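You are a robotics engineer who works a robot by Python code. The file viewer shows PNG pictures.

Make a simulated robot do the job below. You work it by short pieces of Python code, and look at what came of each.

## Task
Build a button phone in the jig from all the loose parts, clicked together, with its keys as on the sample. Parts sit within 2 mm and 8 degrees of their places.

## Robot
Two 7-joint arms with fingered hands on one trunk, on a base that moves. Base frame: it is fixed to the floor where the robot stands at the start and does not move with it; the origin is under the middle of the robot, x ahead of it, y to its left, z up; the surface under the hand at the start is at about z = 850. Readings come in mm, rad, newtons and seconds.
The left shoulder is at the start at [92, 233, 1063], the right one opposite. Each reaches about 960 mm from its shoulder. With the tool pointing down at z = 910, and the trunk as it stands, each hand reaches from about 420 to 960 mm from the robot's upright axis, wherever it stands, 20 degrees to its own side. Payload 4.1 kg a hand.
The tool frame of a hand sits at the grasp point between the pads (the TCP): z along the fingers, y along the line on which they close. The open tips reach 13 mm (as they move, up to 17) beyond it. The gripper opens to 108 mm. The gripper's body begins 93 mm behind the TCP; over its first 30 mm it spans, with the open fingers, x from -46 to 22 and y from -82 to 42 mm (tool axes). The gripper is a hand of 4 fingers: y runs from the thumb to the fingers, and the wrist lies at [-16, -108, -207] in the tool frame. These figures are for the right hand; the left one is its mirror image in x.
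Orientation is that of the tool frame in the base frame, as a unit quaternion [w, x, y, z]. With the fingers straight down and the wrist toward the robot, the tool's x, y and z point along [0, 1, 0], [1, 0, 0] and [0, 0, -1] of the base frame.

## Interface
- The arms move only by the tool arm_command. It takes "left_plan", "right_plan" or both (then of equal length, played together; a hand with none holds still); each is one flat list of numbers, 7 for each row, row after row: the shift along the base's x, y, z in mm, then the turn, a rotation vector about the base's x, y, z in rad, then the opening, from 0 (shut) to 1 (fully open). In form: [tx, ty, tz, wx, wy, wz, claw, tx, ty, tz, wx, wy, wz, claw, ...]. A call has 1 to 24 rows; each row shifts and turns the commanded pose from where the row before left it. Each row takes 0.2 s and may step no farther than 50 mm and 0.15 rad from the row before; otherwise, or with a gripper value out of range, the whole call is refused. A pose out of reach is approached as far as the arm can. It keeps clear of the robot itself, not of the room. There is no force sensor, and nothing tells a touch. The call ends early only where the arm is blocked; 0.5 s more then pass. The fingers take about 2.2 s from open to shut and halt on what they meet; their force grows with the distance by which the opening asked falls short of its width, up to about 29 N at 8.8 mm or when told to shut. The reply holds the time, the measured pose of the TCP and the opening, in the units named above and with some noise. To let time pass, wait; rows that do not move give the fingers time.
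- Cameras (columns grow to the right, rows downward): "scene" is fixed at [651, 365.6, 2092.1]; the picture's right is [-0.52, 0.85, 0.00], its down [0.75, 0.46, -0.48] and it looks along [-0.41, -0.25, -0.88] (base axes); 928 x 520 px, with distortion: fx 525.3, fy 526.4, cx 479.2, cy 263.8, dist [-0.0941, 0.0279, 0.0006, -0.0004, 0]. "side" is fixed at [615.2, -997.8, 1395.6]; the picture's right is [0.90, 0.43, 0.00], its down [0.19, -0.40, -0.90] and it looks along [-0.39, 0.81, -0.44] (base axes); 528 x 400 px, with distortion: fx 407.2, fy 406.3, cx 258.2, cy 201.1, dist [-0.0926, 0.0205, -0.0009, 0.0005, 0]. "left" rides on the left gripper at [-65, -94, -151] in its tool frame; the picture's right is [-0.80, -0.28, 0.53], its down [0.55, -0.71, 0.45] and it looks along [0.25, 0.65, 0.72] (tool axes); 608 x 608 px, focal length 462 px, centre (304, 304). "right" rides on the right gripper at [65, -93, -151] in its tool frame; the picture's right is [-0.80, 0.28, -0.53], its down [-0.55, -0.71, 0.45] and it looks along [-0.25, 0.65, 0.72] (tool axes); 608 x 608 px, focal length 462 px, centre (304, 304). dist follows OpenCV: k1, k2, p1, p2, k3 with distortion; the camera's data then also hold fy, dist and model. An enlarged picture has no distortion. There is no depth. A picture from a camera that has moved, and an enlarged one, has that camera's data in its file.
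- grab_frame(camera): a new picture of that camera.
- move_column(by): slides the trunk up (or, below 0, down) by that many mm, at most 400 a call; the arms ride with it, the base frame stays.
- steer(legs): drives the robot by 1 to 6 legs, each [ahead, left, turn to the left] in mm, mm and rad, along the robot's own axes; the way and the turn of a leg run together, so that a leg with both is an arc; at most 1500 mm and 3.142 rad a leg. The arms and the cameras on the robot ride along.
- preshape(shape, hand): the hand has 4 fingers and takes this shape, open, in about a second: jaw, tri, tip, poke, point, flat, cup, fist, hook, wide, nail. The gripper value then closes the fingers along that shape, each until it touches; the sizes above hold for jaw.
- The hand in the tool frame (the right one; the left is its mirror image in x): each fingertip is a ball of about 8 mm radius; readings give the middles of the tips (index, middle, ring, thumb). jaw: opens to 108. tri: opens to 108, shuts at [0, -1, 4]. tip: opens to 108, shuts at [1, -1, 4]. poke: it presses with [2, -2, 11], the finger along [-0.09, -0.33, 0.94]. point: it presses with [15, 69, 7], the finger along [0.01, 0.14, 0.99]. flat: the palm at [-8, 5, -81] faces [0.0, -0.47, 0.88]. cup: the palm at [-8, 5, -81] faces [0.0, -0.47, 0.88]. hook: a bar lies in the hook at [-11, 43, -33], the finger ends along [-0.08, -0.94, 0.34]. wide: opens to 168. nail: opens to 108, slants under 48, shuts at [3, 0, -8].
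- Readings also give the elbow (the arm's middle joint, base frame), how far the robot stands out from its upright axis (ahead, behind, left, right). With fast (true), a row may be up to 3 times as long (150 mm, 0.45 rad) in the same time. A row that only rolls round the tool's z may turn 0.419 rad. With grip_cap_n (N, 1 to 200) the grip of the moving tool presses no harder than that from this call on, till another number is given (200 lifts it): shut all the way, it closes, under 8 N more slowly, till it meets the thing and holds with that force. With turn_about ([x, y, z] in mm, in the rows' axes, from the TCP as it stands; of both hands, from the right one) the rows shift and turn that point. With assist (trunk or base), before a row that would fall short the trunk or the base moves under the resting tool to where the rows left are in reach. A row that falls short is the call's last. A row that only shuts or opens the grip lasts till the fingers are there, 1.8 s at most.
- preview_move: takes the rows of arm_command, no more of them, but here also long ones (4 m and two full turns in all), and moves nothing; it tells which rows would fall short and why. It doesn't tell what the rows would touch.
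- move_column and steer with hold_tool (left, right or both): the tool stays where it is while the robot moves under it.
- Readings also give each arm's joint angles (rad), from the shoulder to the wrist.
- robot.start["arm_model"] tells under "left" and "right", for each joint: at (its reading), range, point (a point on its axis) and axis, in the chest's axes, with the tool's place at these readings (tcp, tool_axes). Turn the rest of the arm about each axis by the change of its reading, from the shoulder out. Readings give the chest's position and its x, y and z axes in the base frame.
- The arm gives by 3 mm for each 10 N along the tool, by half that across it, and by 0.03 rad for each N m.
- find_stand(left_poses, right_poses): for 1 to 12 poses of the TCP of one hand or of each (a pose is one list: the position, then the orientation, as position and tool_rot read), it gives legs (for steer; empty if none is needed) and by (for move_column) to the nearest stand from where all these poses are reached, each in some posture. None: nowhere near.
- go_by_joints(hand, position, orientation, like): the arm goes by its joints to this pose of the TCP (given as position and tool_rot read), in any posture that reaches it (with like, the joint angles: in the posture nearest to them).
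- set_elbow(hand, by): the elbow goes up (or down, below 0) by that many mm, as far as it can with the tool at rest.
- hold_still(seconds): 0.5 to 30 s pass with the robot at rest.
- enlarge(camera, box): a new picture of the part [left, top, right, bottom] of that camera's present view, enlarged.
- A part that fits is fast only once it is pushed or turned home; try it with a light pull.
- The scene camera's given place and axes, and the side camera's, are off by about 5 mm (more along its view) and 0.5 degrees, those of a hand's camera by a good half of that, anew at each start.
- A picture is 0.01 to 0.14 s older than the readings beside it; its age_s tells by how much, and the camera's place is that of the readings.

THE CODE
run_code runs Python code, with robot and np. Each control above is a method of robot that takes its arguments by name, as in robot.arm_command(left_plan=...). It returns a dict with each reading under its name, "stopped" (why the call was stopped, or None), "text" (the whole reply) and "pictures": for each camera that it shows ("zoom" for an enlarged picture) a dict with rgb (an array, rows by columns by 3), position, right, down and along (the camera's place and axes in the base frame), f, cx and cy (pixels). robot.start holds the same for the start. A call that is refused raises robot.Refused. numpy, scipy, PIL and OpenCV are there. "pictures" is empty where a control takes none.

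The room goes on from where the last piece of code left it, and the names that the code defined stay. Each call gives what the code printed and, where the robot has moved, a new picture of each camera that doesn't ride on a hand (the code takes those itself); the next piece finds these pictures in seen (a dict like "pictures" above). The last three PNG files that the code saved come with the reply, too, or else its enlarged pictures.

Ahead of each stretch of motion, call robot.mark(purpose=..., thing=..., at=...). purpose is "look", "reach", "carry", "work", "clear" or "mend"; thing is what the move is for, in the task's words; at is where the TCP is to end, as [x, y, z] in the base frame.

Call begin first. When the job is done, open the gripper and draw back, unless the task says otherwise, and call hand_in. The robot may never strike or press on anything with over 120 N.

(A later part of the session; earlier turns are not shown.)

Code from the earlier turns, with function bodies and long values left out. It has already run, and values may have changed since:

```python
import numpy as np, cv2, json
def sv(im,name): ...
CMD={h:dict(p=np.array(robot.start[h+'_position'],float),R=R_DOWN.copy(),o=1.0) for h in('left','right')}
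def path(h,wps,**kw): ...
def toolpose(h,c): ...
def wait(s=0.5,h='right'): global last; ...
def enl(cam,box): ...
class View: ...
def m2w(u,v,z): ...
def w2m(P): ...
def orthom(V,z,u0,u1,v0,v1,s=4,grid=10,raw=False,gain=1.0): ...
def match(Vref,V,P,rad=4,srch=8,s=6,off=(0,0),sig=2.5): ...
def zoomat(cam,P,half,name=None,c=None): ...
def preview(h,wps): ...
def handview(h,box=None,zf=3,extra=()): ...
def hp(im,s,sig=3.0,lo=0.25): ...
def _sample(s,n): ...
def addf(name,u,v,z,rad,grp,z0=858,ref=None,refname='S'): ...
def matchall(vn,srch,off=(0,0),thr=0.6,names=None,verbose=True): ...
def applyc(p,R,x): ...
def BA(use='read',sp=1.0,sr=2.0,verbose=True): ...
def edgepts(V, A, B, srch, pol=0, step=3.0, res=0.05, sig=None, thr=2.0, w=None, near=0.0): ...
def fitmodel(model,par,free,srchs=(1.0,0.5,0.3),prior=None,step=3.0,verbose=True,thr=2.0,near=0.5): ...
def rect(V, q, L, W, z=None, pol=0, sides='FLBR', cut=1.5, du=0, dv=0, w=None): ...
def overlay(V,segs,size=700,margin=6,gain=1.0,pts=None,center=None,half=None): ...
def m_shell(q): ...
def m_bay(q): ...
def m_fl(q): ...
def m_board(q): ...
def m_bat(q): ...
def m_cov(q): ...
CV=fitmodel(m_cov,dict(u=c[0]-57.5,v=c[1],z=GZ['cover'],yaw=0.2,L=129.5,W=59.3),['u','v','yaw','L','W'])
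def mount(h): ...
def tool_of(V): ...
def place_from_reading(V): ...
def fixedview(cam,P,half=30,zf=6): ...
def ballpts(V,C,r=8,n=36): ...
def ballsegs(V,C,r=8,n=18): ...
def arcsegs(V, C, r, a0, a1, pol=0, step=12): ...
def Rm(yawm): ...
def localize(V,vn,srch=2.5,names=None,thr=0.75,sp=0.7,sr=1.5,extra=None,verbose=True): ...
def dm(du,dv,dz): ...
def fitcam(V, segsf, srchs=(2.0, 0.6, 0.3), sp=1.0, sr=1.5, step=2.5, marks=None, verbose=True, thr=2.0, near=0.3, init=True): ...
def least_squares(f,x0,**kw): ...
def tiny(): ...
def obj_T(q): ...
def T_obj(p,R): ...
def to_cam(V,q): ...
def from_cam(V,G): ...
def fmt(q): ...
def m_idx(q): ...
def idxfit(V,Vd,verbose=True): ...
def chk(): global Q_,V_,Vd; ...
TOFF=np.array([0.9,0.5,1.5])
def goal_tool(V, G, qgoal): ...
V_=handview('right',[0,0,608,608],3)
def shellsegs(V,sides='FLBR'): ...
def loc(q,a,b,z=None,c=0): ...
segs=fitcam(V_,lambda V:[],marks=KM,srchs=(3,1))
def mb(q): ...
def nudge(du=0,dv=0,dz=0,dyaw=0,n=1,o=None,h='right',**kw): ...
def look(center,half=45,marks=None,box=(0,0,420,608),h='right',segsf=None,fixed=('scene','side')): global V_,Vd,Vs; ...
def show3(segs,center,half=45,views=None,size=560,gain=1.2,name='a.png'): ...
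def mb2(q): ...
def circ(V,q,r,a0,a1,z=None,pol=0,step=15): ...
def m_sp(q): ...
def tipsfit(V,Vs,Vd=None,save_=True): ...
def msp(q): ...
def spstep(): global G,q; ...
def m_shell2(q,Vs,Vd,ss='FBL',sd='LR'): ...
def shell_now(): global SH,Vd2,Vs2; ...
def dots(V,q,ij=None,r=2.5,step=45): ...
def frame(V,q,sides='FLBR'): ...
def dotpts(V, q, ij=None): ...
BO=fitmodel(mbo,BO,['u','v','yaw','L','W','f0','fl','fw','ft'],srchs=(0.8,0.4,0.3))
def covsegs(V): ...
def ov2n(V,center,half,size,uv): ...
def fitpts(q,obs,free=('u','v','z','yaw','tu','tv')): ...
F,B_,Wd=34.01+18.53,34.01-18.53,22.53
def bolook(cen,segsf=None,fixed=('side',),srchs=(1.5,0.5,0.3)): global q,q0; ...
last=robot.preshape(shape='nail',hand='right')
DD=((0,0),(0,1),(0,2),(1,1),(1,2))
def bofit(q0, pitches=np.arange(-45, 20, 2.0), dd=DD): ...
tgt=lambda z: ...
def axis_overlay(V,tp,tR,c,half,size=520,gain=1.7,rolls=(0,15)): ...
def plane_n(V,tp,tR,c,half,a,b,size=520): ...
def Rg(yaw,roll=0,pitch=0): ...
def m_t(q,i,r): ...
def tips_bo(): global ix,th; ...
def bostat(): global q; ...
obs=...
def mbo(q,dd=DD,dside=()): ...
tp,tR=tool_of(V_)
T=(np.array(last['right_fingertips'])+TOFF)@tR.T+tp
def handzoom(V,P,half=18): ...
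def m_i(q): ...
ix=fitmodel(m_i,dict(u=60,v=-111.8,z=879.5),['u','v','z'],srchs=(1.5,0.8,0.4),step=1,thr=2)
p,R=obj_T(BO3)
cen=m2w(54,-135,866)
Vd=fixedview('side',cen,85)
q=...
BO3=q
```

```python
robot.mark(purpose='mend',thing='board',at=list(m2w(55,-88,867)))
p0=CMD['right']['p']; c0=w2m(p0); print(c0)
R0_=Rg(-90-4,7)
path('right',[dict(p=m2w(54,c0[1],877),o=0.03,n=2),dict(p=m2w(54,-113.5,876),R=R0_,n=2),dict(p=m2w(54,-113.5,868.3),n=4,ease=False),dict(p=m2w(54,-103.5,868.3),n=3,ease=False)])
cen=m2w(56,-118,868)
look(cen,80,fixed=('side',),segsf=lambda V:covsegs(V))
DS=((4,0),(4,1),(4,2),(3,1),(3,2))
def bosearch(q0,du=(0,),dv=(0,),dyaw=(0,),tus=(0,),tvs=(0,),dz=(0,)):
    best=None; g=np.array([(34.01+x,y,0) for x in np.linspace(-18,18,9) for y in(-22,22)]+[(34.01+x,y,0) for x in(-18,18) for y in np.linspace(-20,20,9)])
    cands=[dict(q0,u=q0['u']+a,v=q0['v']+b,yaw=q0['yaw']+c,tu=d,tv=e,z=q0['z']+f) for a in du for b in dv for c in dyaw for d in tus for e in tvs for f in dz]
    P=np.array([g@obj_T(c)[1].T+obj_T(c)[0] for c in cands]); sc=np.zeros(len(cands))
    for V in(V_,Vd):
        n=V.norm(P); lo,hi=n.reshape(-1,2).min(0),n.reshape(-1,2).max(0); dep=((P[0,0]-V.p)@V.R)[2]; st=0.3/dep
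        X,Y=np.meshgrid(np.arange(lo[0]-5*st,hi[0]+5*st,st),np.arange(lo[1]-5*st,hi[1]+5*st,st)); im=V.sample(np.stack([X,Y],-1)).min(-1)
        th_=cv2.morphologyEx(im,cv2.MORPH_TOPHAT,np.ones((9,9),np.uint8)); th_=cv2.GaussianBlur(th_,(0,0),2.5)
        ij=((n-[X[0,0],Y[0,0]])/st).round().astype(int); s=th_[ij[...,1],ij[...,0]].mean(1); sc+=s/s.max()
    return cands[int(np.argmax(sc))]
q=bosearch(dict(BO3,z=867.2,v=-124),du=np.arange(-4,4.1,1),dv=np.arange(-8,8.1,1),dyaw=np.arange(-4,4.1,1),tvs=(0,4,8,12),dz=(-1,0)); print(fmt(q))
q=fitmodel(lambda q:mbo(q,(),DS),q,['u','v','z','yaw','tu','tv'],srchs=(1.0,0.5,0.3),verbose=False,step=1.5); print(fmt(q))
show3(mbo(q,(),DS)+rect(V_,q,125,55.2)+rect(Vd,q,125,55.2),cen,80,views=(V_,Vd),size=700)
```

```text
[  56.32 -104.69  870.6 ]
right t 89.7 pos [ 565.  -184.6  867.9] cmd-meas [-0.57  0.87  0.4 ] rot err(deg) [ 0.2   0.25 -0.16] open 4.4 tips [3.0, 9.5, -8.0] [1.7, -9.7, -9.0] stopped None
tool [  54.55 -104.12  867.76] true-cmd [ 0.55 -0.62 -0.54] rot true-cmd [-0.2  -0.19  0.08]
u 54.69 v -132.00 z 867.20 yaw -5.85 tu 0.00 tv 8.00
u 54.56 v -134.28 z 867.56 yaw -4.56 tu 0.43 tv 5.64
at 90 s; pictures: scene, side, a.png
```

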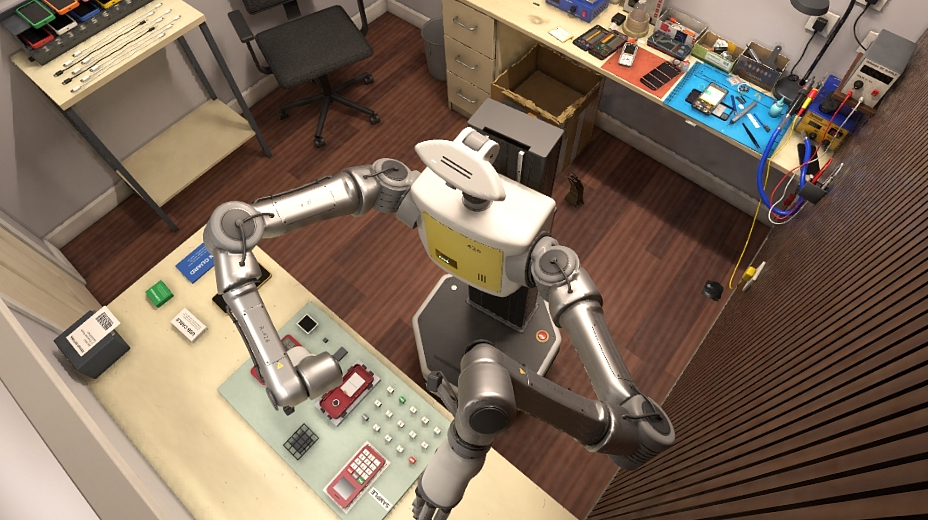

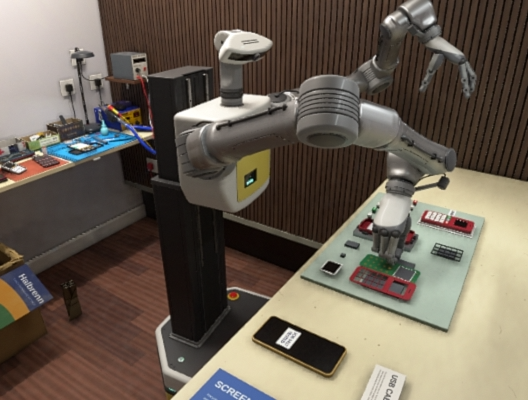

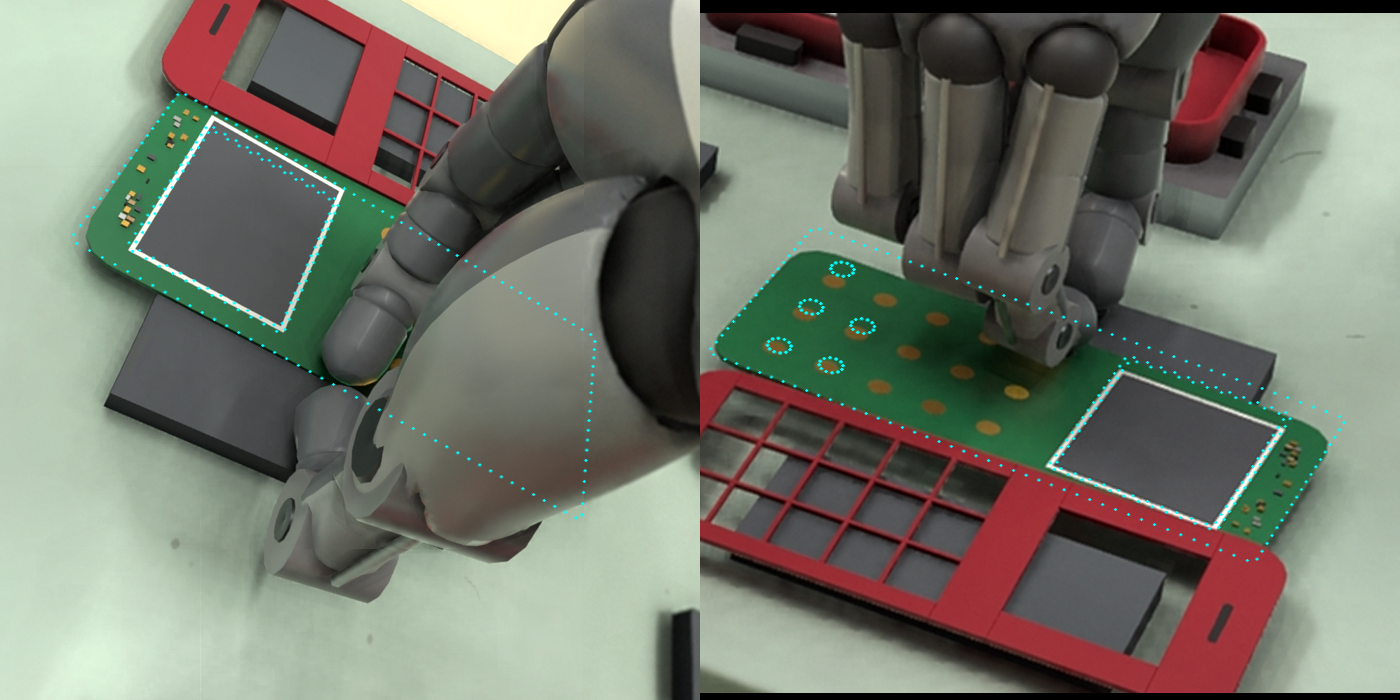

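```python
obs=[(V_,ab,ov2n(V_,cen,80,700,uv)) for ab,uv in(((F,-Wd),(212,116)),((B_,-Wd),(345,189)),((B_,Wd),(284,332)),((F,Wd),(129,251)))]+[(Vd,ab,ov2n(Vd,cen,80,700,uv)) for ab,uv in(((B_,Wd),(422,370)),((F,Wd),(585,428)),((F,-Wd),(517,529)),((B_,-Wd),(346,466)))]
q=fitpts(dict(BO,v=-135),obs); print(fmt(q))
q=fitmodel(lambda q:mbo(q,(),DS),q,['u','v','z','yaw','tu','tv'],srchs=(0.8,0.5,0.3),verbose=False,step=1.5); print(fmt(q))
for ab in((62.5,27.6),(54.5,-27.6),(-62.5,27.6),(-62.5,-27.6),(0,27.6),(0,-27.6)): print(ab,w2m(loc(q,*ab)))
BO3=q
def covfit(q0=None,free=('u','v','z','yaw','tu','tv')):
    return fitmodel(lambda q:rect(V_,q,CV['L'],CV['W'],sides='FR',cut=11,pol=1,w=(1,-.5,-.5))+rect(Vd,q,CV['L'],CV['W'],sides='L',cut=11,pol=1,w=(1,-.5,-.5)),q0 or CV,['u','v','yaw'])
covfit()
tp,tR=tool_of(V_); T=(V_.tips+TOFF)@tR.T+tp; print(w2m(T[[0,3]]))
show3(mbo(q,(),DS)+rect(V_,q,125,55.2)+rect(Vd,q,125,55.2)+rect(V_,CV,130,60)+rect(Vd,CV,130,60),m2w(75,-140,866),55,views=(V_,Vd),size=750)
```

```text
pts rms 0.5419895422797931
u 55.11 v -137.65 z 867.73 yaw -3.22 tu -0.01 tv -1.20
u 54.31 v -136.89 z 867.23 yaw -3.55 tu 0.05 tv -0.09
(62.5, 27.6) [ 118.4  -113.21  867.24]
(54.5, -27.6) [ 107.   -167.81  867.32]
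(-62.5, 27.6) [  -6.36 -105.47  867.13]
(-62.5, -27.6) [  -9.78 -160.56  867.21]
(0, 27.6) [  56.02 -109.34  867.19]
(0, -27.6) [  52.6  -164.43  867.27]
{'u': 57.73, 'v': -194.52, 'yaw': 0.46} | edges 12:0.00/0.03 26:0.00/0.01 -
[[  56.91 -114.29  874.73]
 [  56.81  -95.04  875.5 ]]
at 90 s; pictures: a.png
```

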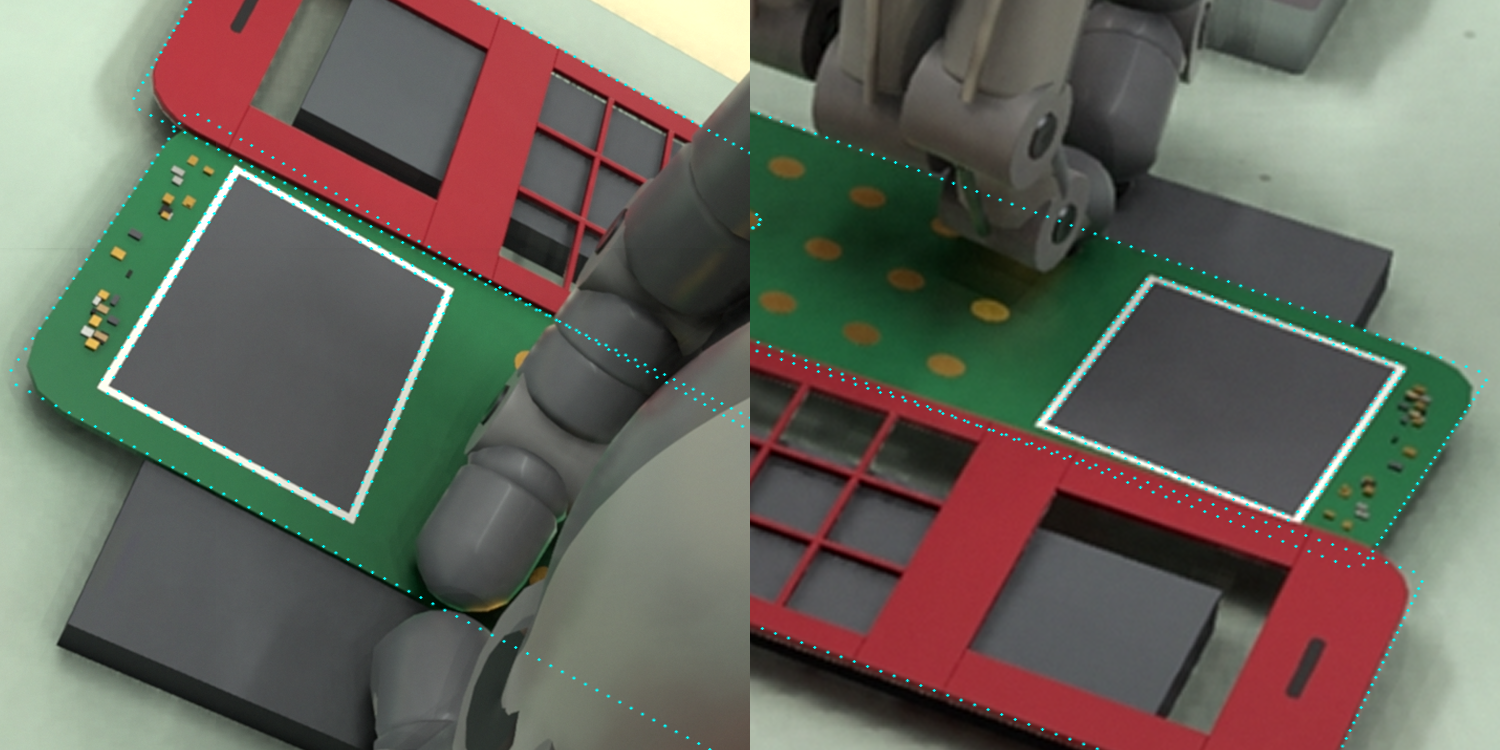

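```python
TH=np.array([-6.1,-60.0,4.1])
Rt=Rg(-90,0,-7)
thumb_at=lambda u,v,zlow:m2w(u,v,zlow+8.4)-Rt@TH
robot.mark(purpose='mend',thing='board',at=list(thumb_at(56,-86,866)))
print(w2m(thumb_at(56,-118,866)),w2m(thumb_at(56,-118,866)+Rt@np.array([1.8,61.7,4.7])))
p0=CMD['right']['p']
path('right',[dict(p=p0+dm(0,0,8),n=2,ease=False),dict(p=p0+dm(2,-25,34),o=0.5,n=4,ease=False),dict(p=thumb_at(56,-118,888),R=Rt,o=1.0,n=5),dict(p=thumb_at(56,-118,876),n=3)])
cen=m2w(56,-135,868)
look(cen,80,fixed=('side',),box=(0,0,608,608))
tp,tR=tool_of(V_); T=(V_.tips+TOFF)@tR.T+tp; print(w2m(T[[0,3]]))
q=bosearch(dict(BO3,z=864.7,v=-137),du=np.arange(-3,3.1,1),dv=np.arange(-4,4.1,1),dyaw=np.arange(-3,3.1,1),tvs=(8,10,12),dz=(-1,0,1)); print(fmt(q))
q=fitmodel(lambda q:mbo(q,(),DS),q,['u','v','z','yaw','tu','tv'],srchs=(1.0,0.5,0.3),verbose=False,step=1.5); print(fmt(q))
show3(mbo(q,(),DS)+rect(V_,q,125,55.2)+rect(Vd,q,125,55.2)+ballsegs(V_,T[3],8.4)+ballsegs(Vd,T[3],8.4),cen,80,views=(V_,Vd),size=700)
```

```text
[  62.1  -177.05  885.78] [  63.9  -238.87  888.64]
right t 93.0 pos [ 561.4 -258.3  894.3] cmd-meas [0.34 0.62 1.48] rot err(deg) [ 0.13 -0.06  0.14] open 101.2 tips [-1.0, 58.3, 3.7] [-7.2, -58.4, 3.6] stopped None
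tool [  63.2  -176.08  894.91] true-cmd [ 1.1   0.97 -0.87] rot true-cmd [-0.11  0.07 -0.2 ]
[[  62.9  -235.07  897.04]
 [  57.08 -119.24  882.68]]
u 54.31 v -137.00 z 864.70 yaw -3.55 tu 0.00 tv 8.00
u 54.27 v -136.95 z 864.74 yaw -3.60 tu -0.48 tv 8.63
at 93 s; pictures: scene, side, a.png
```

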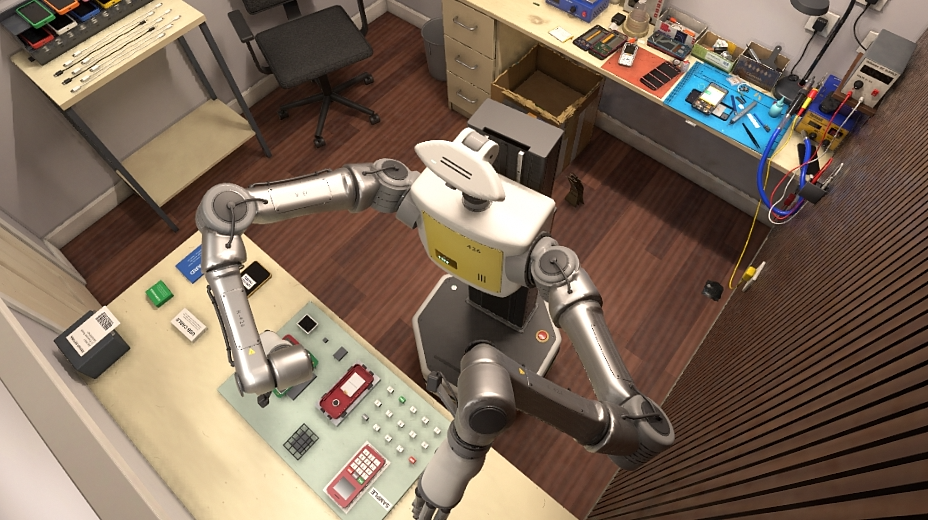

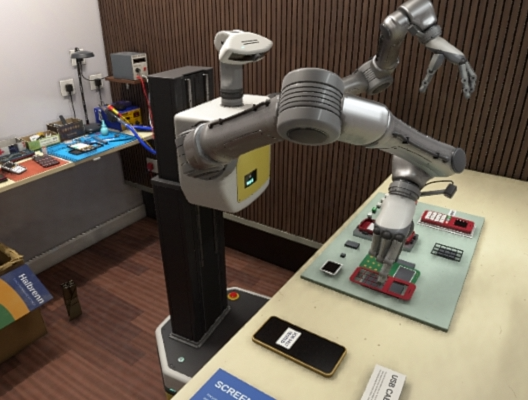

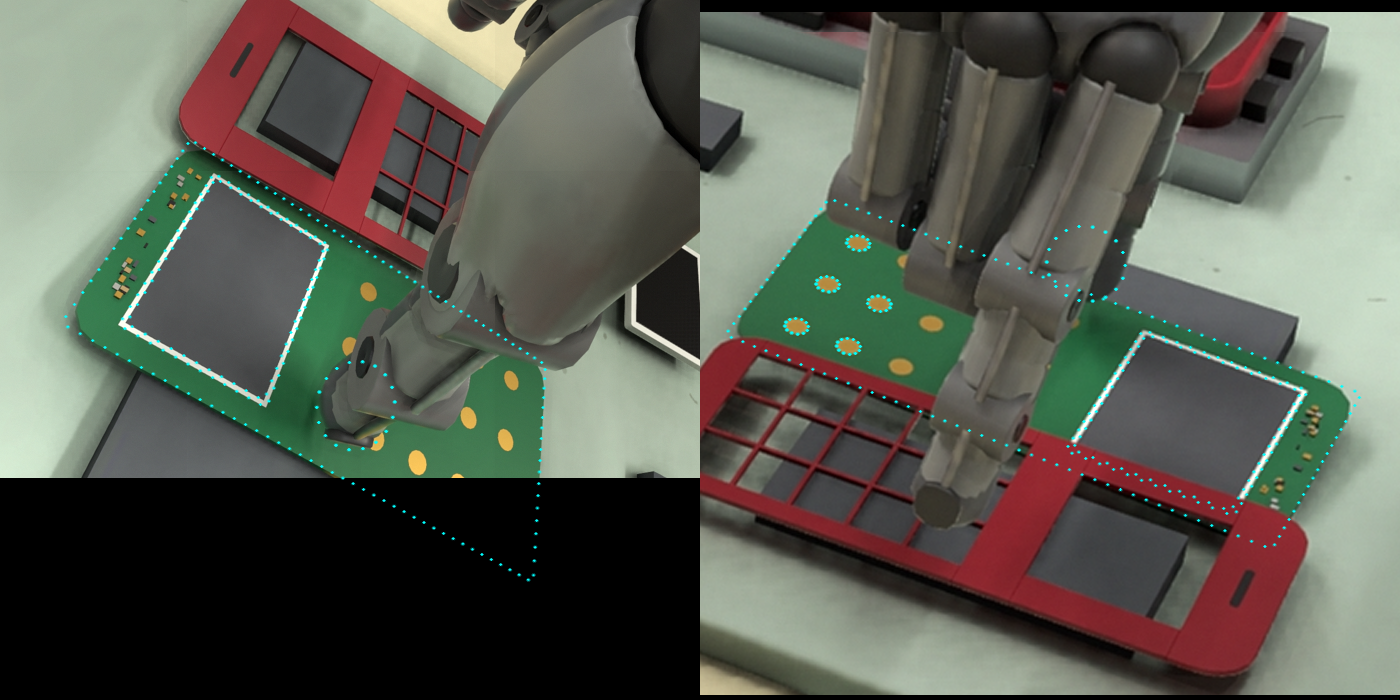

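```python
import inspect
print(fmt(q)); print(TH, TOFF)
look(m2w(54,-125,870),70,fixed=('side',),segsf=lambda V:covsegs(V))
show3(mbo(q)+rect(V_,q,125,55.2)+rect(Vd,q,125,55.2),m2w(54,-130,870),75,views=(V_,Vd),size=800,gain=1.5)
r=robot.grab_frame(camera='scene'); sv(r['pictures']['scene']['rgb'],'b.png')
```

```text
u 54.27 v -136.95 z 864.74 yaw -3.60 tu -0.48 tv 8.63
[ -6.1 -60.    4.1] [0.9 0.5 1.5]
tool [  63.17 -176.56  894.28] true-cmd [ 1.07  0.5  -1.5 ] rot true-cmd [-0.19  0.07 -0.2 ]
at 93 s; pictures: a.png, b.png
```

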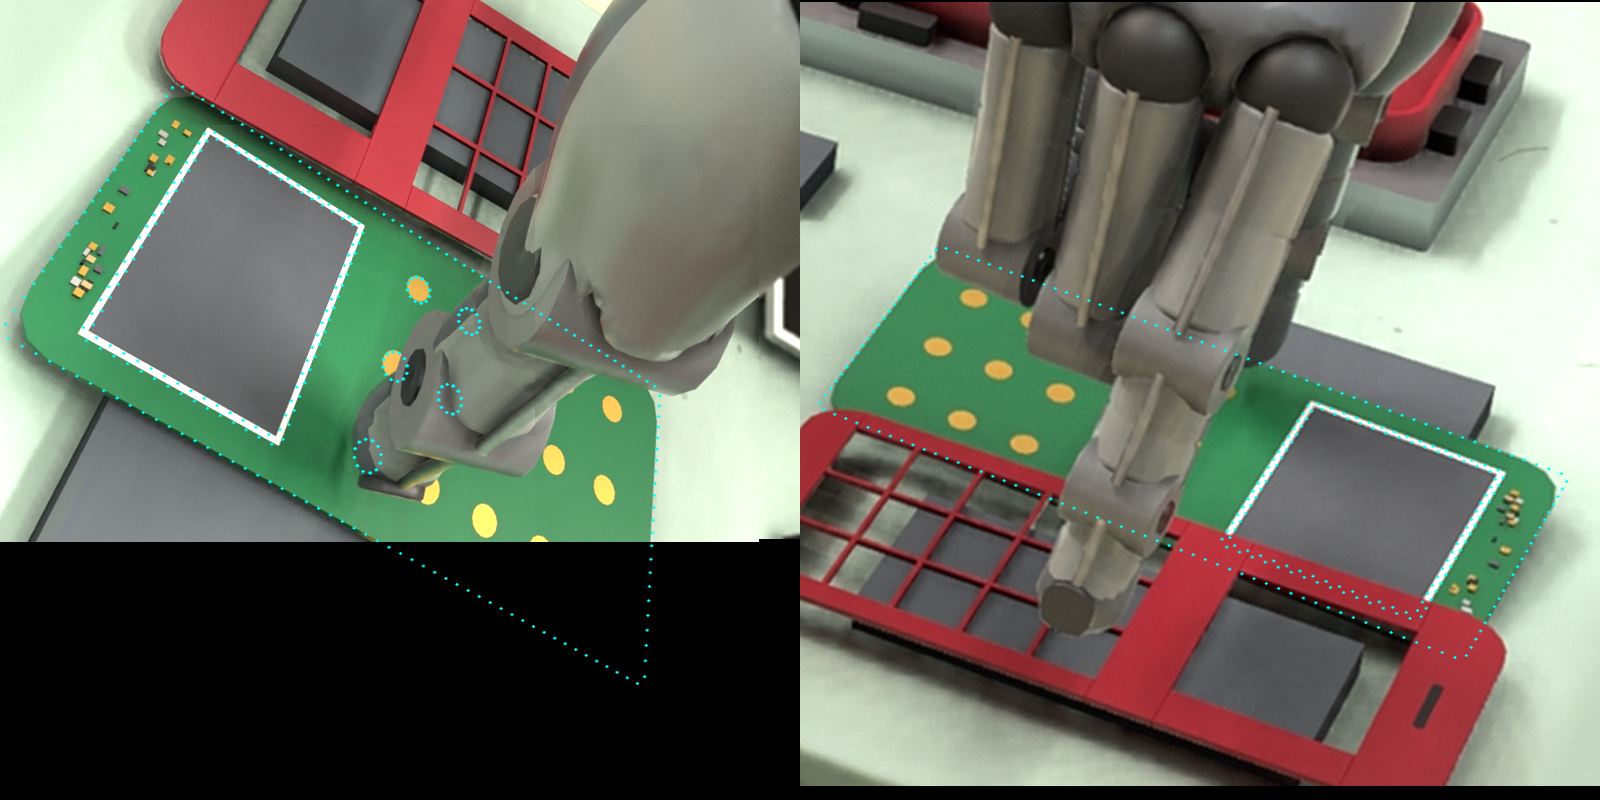

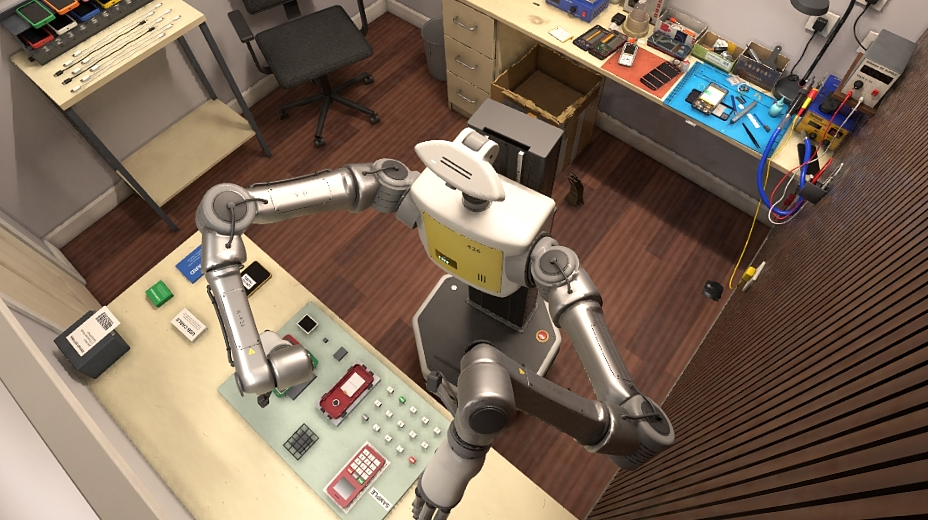

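```python
robot.mark(purpose='mend',thing='board',at=[float(x) for x in thumb_at(56,-94,866.5)])
path('right',[dict(p=thumb_at(56,-119,869),n=2),dict(p=thumb_at(56,-117.5,867.0),n=1,ease=False),dict(p=thumb_at(56,-113,866.4),n=2,ease=False),dict(p=thumb_at(56,-96,866.4),n=4,ease=False)])
look(m2w(54,-115,870),70,fixed=('side',),segsf=lambda V:covsegs(V))
q=bosearch(dict(q,z=867.2,tu=0,tv=0),du=np.arange(-3,3.1,1),dv=np.arange(0,30,1),dyaw=np.arange(-4,4.1,1))
print(fmt(q))
show3(mbo(q)+rect(V_,q,125,55.2)+rect(Vd,q,125,55.2),m2w(54,-115,870),75,views=(V_,Vd),size=800,gain=1.5)
```

```text
right t 95.3 pos [ 564.9 -237.2  885.1] cmd-meas [0.04 1.28 1.08] rot err(deg) [ 0.35 -0.08  0.14] open 102.9 tips [-0.2, 58.1, 3.1] [-6.8, -61.5, 1.7] stopped None
tool [  62.57 -155.97  884.34] true-cmd [ 0.47 -0.92 -1.84] rot true-cmd [-0.27  0.08 -0.18]
u 55.27 v -136.95 z 867.20 yaw -2.60 tu 0.00 tv 0.00
at 95 s; pictures: scene, side, a.png
```

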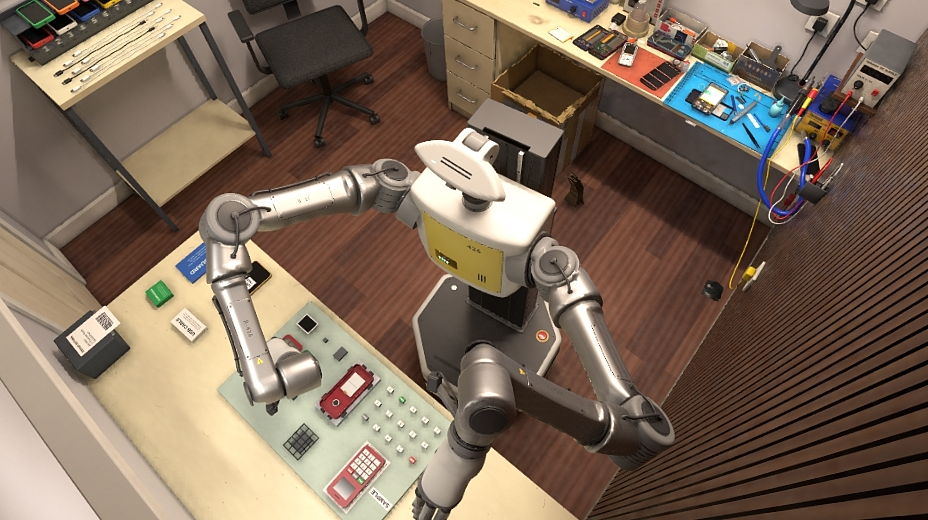

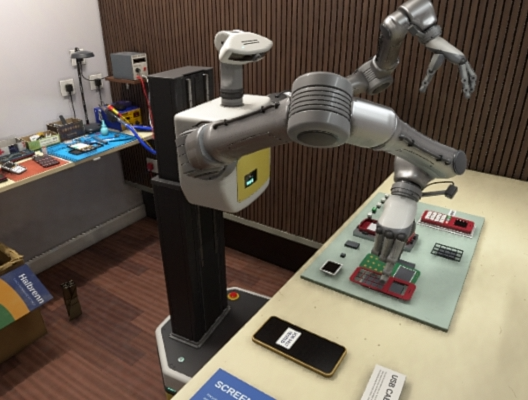

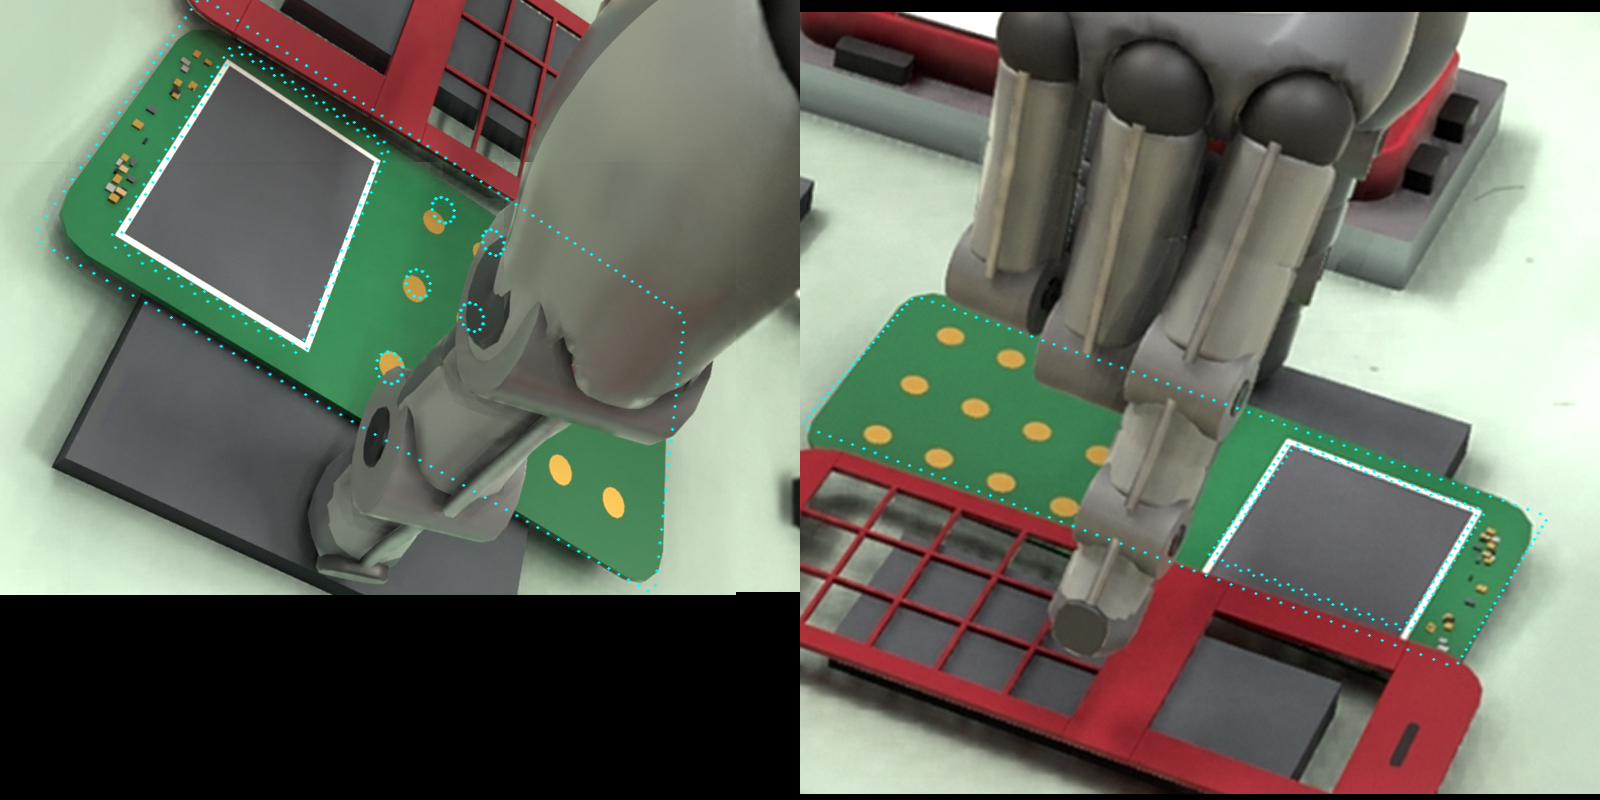

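```python
q=fitmodel(lambda q:mbo(q,[(0,0),(0,1),(0,2)]),dict(q,u=54.27,v=-136.95,z=864.74,yaw=-3.6,tu=-0.48,tv=8.63),['u','v','z','yaw','tu','tv'],srchs=(2.5,1.2,0.5,0.3),verbose=False,step=1.5); print(fmt(q))
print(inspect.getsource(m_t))
print(V_.tips)
tp,tR=tool_of(V_); T=(V_.tips+TOFF)@tR.T+tp; print([w2m(t) for t in T])
handzoom(V_,T[3],16)
segs=ballsegs(V_,T[3],8.4)+ballsegs(Vd,T[3],8.4)+ballsegs(Vd,T[0],7.3)
RI=dict(u=60.25,v=-104.2,z=865.8,yaw=0)
segs+=rect(V_,RI,77.5,34.2)+rect(Vd,RI,77.5,34.2)
show3(segs,T[3],25,views=(V_,Vd),size=800,gain=1.8)
```

```text
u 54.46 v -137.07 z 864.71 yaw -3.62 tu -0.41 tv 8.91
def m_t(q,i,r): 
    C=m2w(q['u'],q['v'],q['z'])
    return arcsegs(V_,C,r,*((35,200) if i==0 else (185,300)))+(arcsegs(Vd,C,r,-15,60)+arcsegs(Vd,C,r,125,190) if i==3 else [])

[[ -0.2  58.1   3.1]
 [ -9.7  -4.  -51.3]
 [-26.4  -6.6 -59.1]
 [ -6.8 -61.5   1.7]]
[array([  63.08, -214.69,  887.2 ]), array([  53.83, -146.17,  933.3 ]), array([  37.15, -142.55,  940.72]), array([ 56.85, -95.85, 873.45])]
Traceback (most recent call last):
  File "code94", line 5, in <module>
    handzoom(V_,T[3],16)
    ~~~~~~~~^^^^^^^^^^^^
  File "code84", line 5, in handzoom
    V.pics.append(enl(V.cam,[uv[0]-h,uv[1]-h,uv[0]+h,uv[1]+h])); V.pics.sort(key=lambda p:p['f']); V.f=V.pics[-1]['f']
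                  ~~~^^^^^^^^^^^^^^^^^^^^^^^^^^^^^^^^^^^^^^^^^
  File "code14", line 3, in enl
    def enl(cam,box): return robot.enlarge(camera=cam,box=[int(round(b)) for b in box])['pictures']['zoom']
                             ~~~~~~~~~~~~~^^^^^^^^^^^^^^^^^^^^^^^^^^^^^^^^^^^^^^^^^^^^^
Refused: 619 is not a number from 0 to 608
at 95 s; pictures: none, as the robot has not moved
```

```python
def handzoom(V,P,half=18):
    c=V.pics[0]; n=V.norm(P); dep=((P-V.p)@V.R)[2]; uv=n*c['f']+[c['cx'],c['cy']]; h=max(half/dep*c['f'],50.7)
    uv=np.clip(uv,h,608-h)
    V.pics.append(enl(V.cam,[uv[0]-h,uv[1]-h,uv[0]+h,uv[1]+h])); V.pics.sort(key=lambda p:p['f']); V.f=V.pics[-1]['f']
print([ (p['f'],p['cx'],p['cy']) for p in V_.pics])
segs=ballsegs(V_,T[3],8.4)+ballsegs(Vd,T[3],8.4)+ballsegs(Vd,T[0],7.3)
RI=dict(u=60.25,v=-104.2,z=865.8,yaw=0)
segs+=rect(V_,RI,77.5,34.2)+rect(Vd,RI,77.5,34.2)
Vs=fixedview('scene',T[3],30); segs+=ballsegs(Vs,T[3],8.4)
show3(segs,T[3],25,views=(V_,Vd,Vs),size=600,gain=1.8)
```

```text
[(461.5, 304.0, 304.0), (1382.3, 910.5, 910.5), (1382.3, 910.5, 506.2), (1382.3, 910.5, 101.8), (1382.3, 910.5, -302.5), (1382.3, 585.5, 910.5), (1382.3, 585.5, 506.2), (1382.3, 585.5, 101.8), (1382.3, 585.5, -302.5), (1382.3, 260.6, 910.5), (1382.3, 260.6, 506.2), (1382.3, 260.6, 101.8), (1382.3, 260.6, -302.5)]
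at 95 s; pictures: a.png
```

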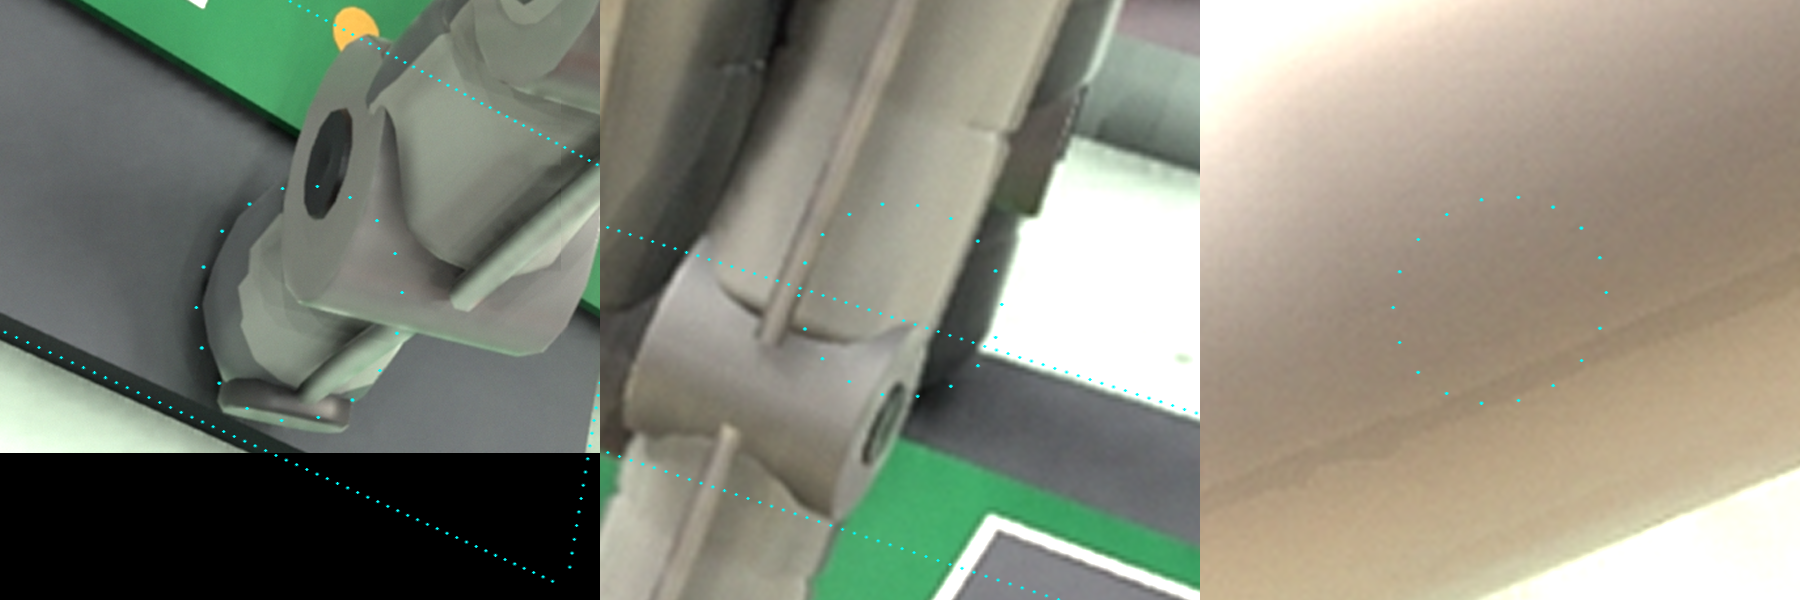

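```python
sv(np.hstack([orthom(V,865.8,-20,130,-175,-70,s=6,gain=1.6) for V in (V_,Vd)]),'a.png')
```

```text
at 95 s; pictures: a.png
```

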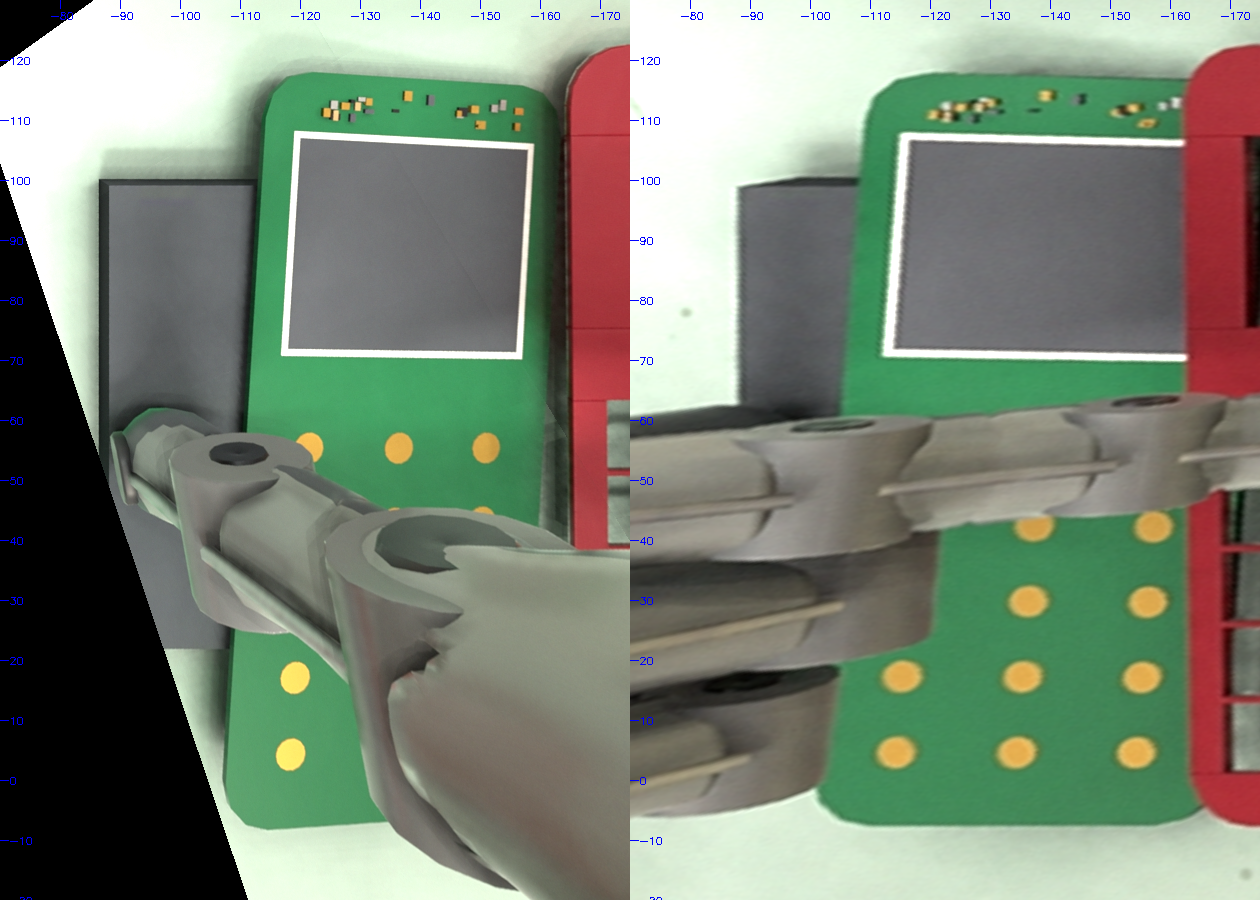

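```python
Rf=Rg(-90,0,10)
F0=np.array([-8,114,-21.])
pf=m2w(56,-117,867.2+7.3+22)-Rf@F0
print(w2m(pf))
print(preview('right',[dict(p=CMD['right']['p']+dm(0,10,30),n=1),dict(p=pf,R=Rf,n=5)]))
robot.mark(purpose='mend',thing='board',at=[float(x) for x in pf])
path('right',[dict(p=CMD['right']['p']+dm(0,5,28),n=2),dict(p=pf+[0,0,8],R=Rf,n=5)])
last=robot.preshape(shape='flat',hand='right'); CMD['right']['o']=1.0
print(last['text'])
```

```text
[ 64.    -1.09 895.61]
Traceback (most recent call last):
  File "code97", line 5, in <module>
    print(preview('right',[dict(p=CMD['right']['p']+dm(0,10,30),n=1),dict(p=pf,R=Rf,n=5)]))
          ~~~~~~~^^^^^^^^^^^^^^^^^^^^^^^^^^^^^^^^^^^^^^^^^^^^^^^^^^^^^^^^^^^^^^^^^^^^^^^^^
  File "code17", line 5, in preview
    rows+=list(np.array(p)-c['p'])+list(Rot.from_matrix(R@c['R'].T).as_rotvec())+[0.6]; c=dict(p=np.array(p,float),R=R)
               ~~~~~~~~~~~^~~~~~~
numpy._core._exceptions._UFuncNoLoopError: ufunc 'subtract' did not contain a loop with signature matching types (dtype('<U1'), dtype('float64')) -> None
at 95 s; pictures: none, as the robot has not moved
```

```python
Rf=Rg(-90,0,15)
pf=m2w(56,-117,867.2+7.3+25)-Rf@F0
print(w2m(pf))
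print(preview('right',[(CMD['right']['p']+dm(0,10,30),CMD['right']['R']),(pf,Rf),(pf+dm(0,0,-27),Rf),(pf+dm(0,35,-27),Rf)]))
# index tip of the present shape at that pose
print('index ball',w2m(pf+Rf@np.array([0.7,58.6,4.6])),'thumb',w2m(pf+Rf@TH))
```

```text
[ 64.    -1.45 908.72]
right -> every row is in reach
right fingertips at the last pose, as now bent (base frame): [[587.0, -105.0, 862.0], [583.0, -58.0, 931.0], [567.0, -55.0, 941.0], [596.0, 9.0, 895.0]] 

None
index ball [ 64.7  -56.86 889.11] thumb [ 57.9   57.57 920.29]
at 95 s; pictures: scene, side
```

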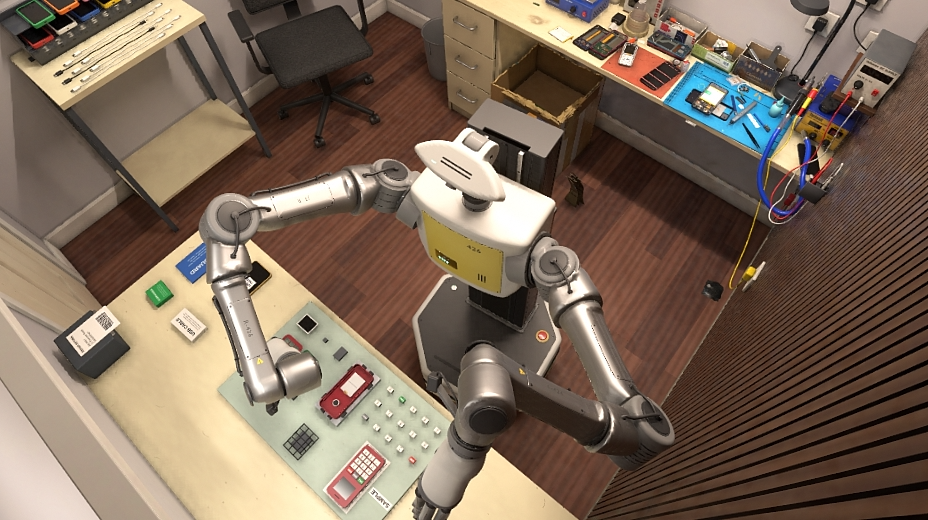

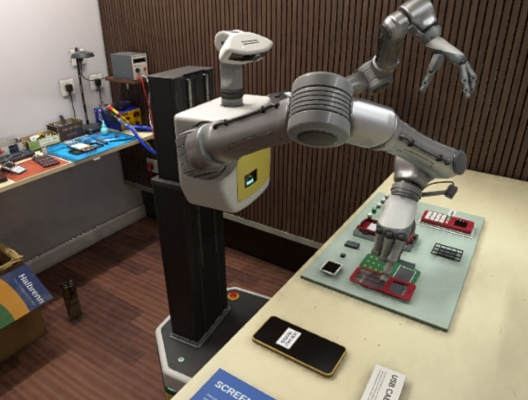

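```python
robot.mark(purpose='mend',thing='board',at=[float(x) for x in pf+[0,0,6]])
path('right',[dict(p=CMD['right']['p']+dm(0,8,28),n=2),dict(p=pf+[0,0,6],R=Rf,n=5)])
last=robot.preshape(shape='flat',hand='right'); CMD['right']['o']=1.0
print(last['text'])
```

```text
right t 97.1 pos [591.1 -83.3 916.8] cmd-meas [-1.93 -0.92 -2.08] rot err(deg) [ 0.02 -0.06 -0.05] open 102.9 tips [-0.2, 58.1, 3.1] [-6.8, -61.5, 1.7] stopped None
t: 98.0
left_position: [595.0, 263.5, 1170.1]
left_tool_rot: [-0.001, 0.708, 0.707, 0.0]
left_opening: 107.6
left_shape: jaw
left_fingertips: [[-9.1, 61.7, 4.6], [10.2, 61.6, 3.7], [28.1, 61.3, -0.2], [6.6, -60.8, 2.5]]
left_joint angles: [1.515, 1.192, -0.599, 1.979, 1.454, -1.878, 1.049]
left_elbow: [346.5, 506.7, 1158.6]
right_position: [591.1, -83.6, 916.8]
right_tool_rot: [-0.132, 0.989, -0.072, 0.008]
right_opening: 0.0
right_shape: flat
right_fingertips: [[11.4, 99.3, -20.2], [-11.7, 112.0, -17.9], [-34.8, 96.9, -17.2], [14.0, 51.0, -27.8]]
right_joint angles: [1.979, 0.721, -1.843, 1.47, -1.192, 1.609, -0.443]
right_elbow: [428.0, -311.9, 1237.4]
trunk travel left (down, up): [-550.0, 390.0]
robot x, y, heading: [-1.5, 1.1, -0.0]
stands out: [685.0, 289.0, 585.0, 393.0]
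chest position: [4.7, 0.9, 1042.5]
chest axes: [[1.0, 0.0, -0.0044], [0.0, 1.0, -0.0009], [0.0044, 0.0009, 1.0]]
at 98 s; pictures: scene, side
```

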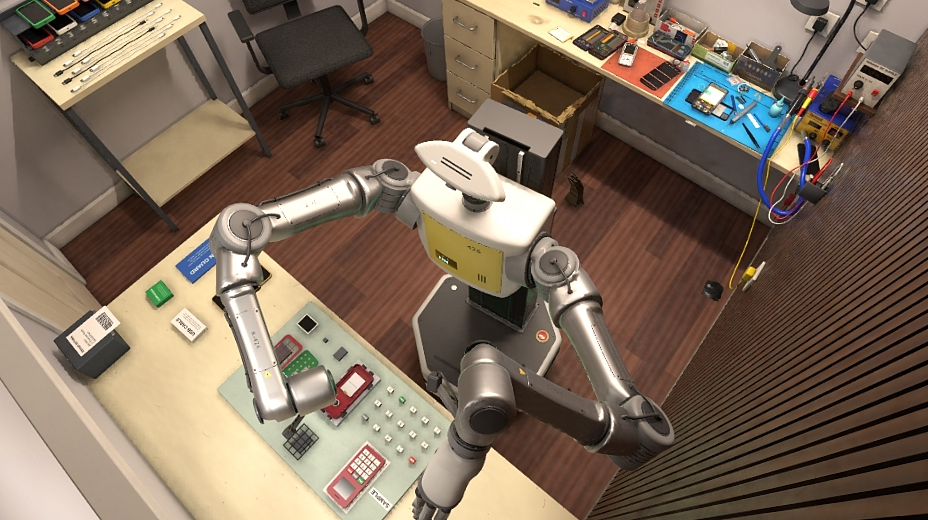

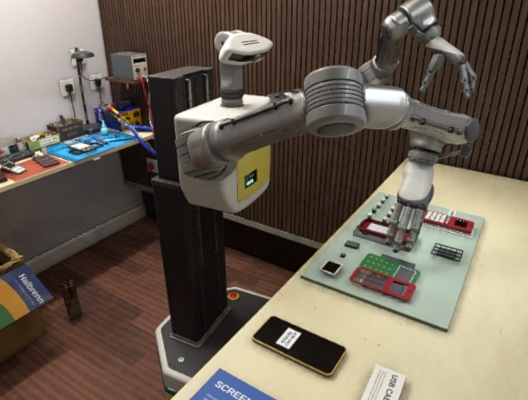

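```python
look(m2w(54,-115,880),70,fixed=('side',),segsf=lambda V:covsegs(V),box=(0,0,608,608))
tp,tR=tool_of(V_); T=(V_.tips+TOFF)@tR.T+tp; print([w2m(t) for t in T])
q=fitmodel(lambda q:mbo(q,[(0,0),(0,1),(0,2)]),q,['u','v','z','yaw','tu','tv'],srchs=(2.5,1.2,0.5,0.3),verbose=False,step=1.5); print(fmt(q))
segs=[s for i in range(3) for V in (V_,Vd) for s in ballsegs(V,T[i],7.3)]+mbo(q)
show3(segs,m2w(54,-112,890),55,views=(V_,Vd),size=800,gain=1.6)
```

```text
tool [ 66.33   0.24 915.85] true-cmd [2.33 1.69 1.13] rot true-cmd [ 0.23 -0.01 -0.02]
[array([  78.6 , -100.97,  907.67]), array([  55.49, -112.62,  902.12]), array([ 32.4 , -97.86, 905.42]), array([ 81.22, -56.37, 927.69])]
u 54.37 v -136.97 z 864.86 yaw -3.59 tu -0.73 tv 8.78
at 98 s; pictures: a.png
```

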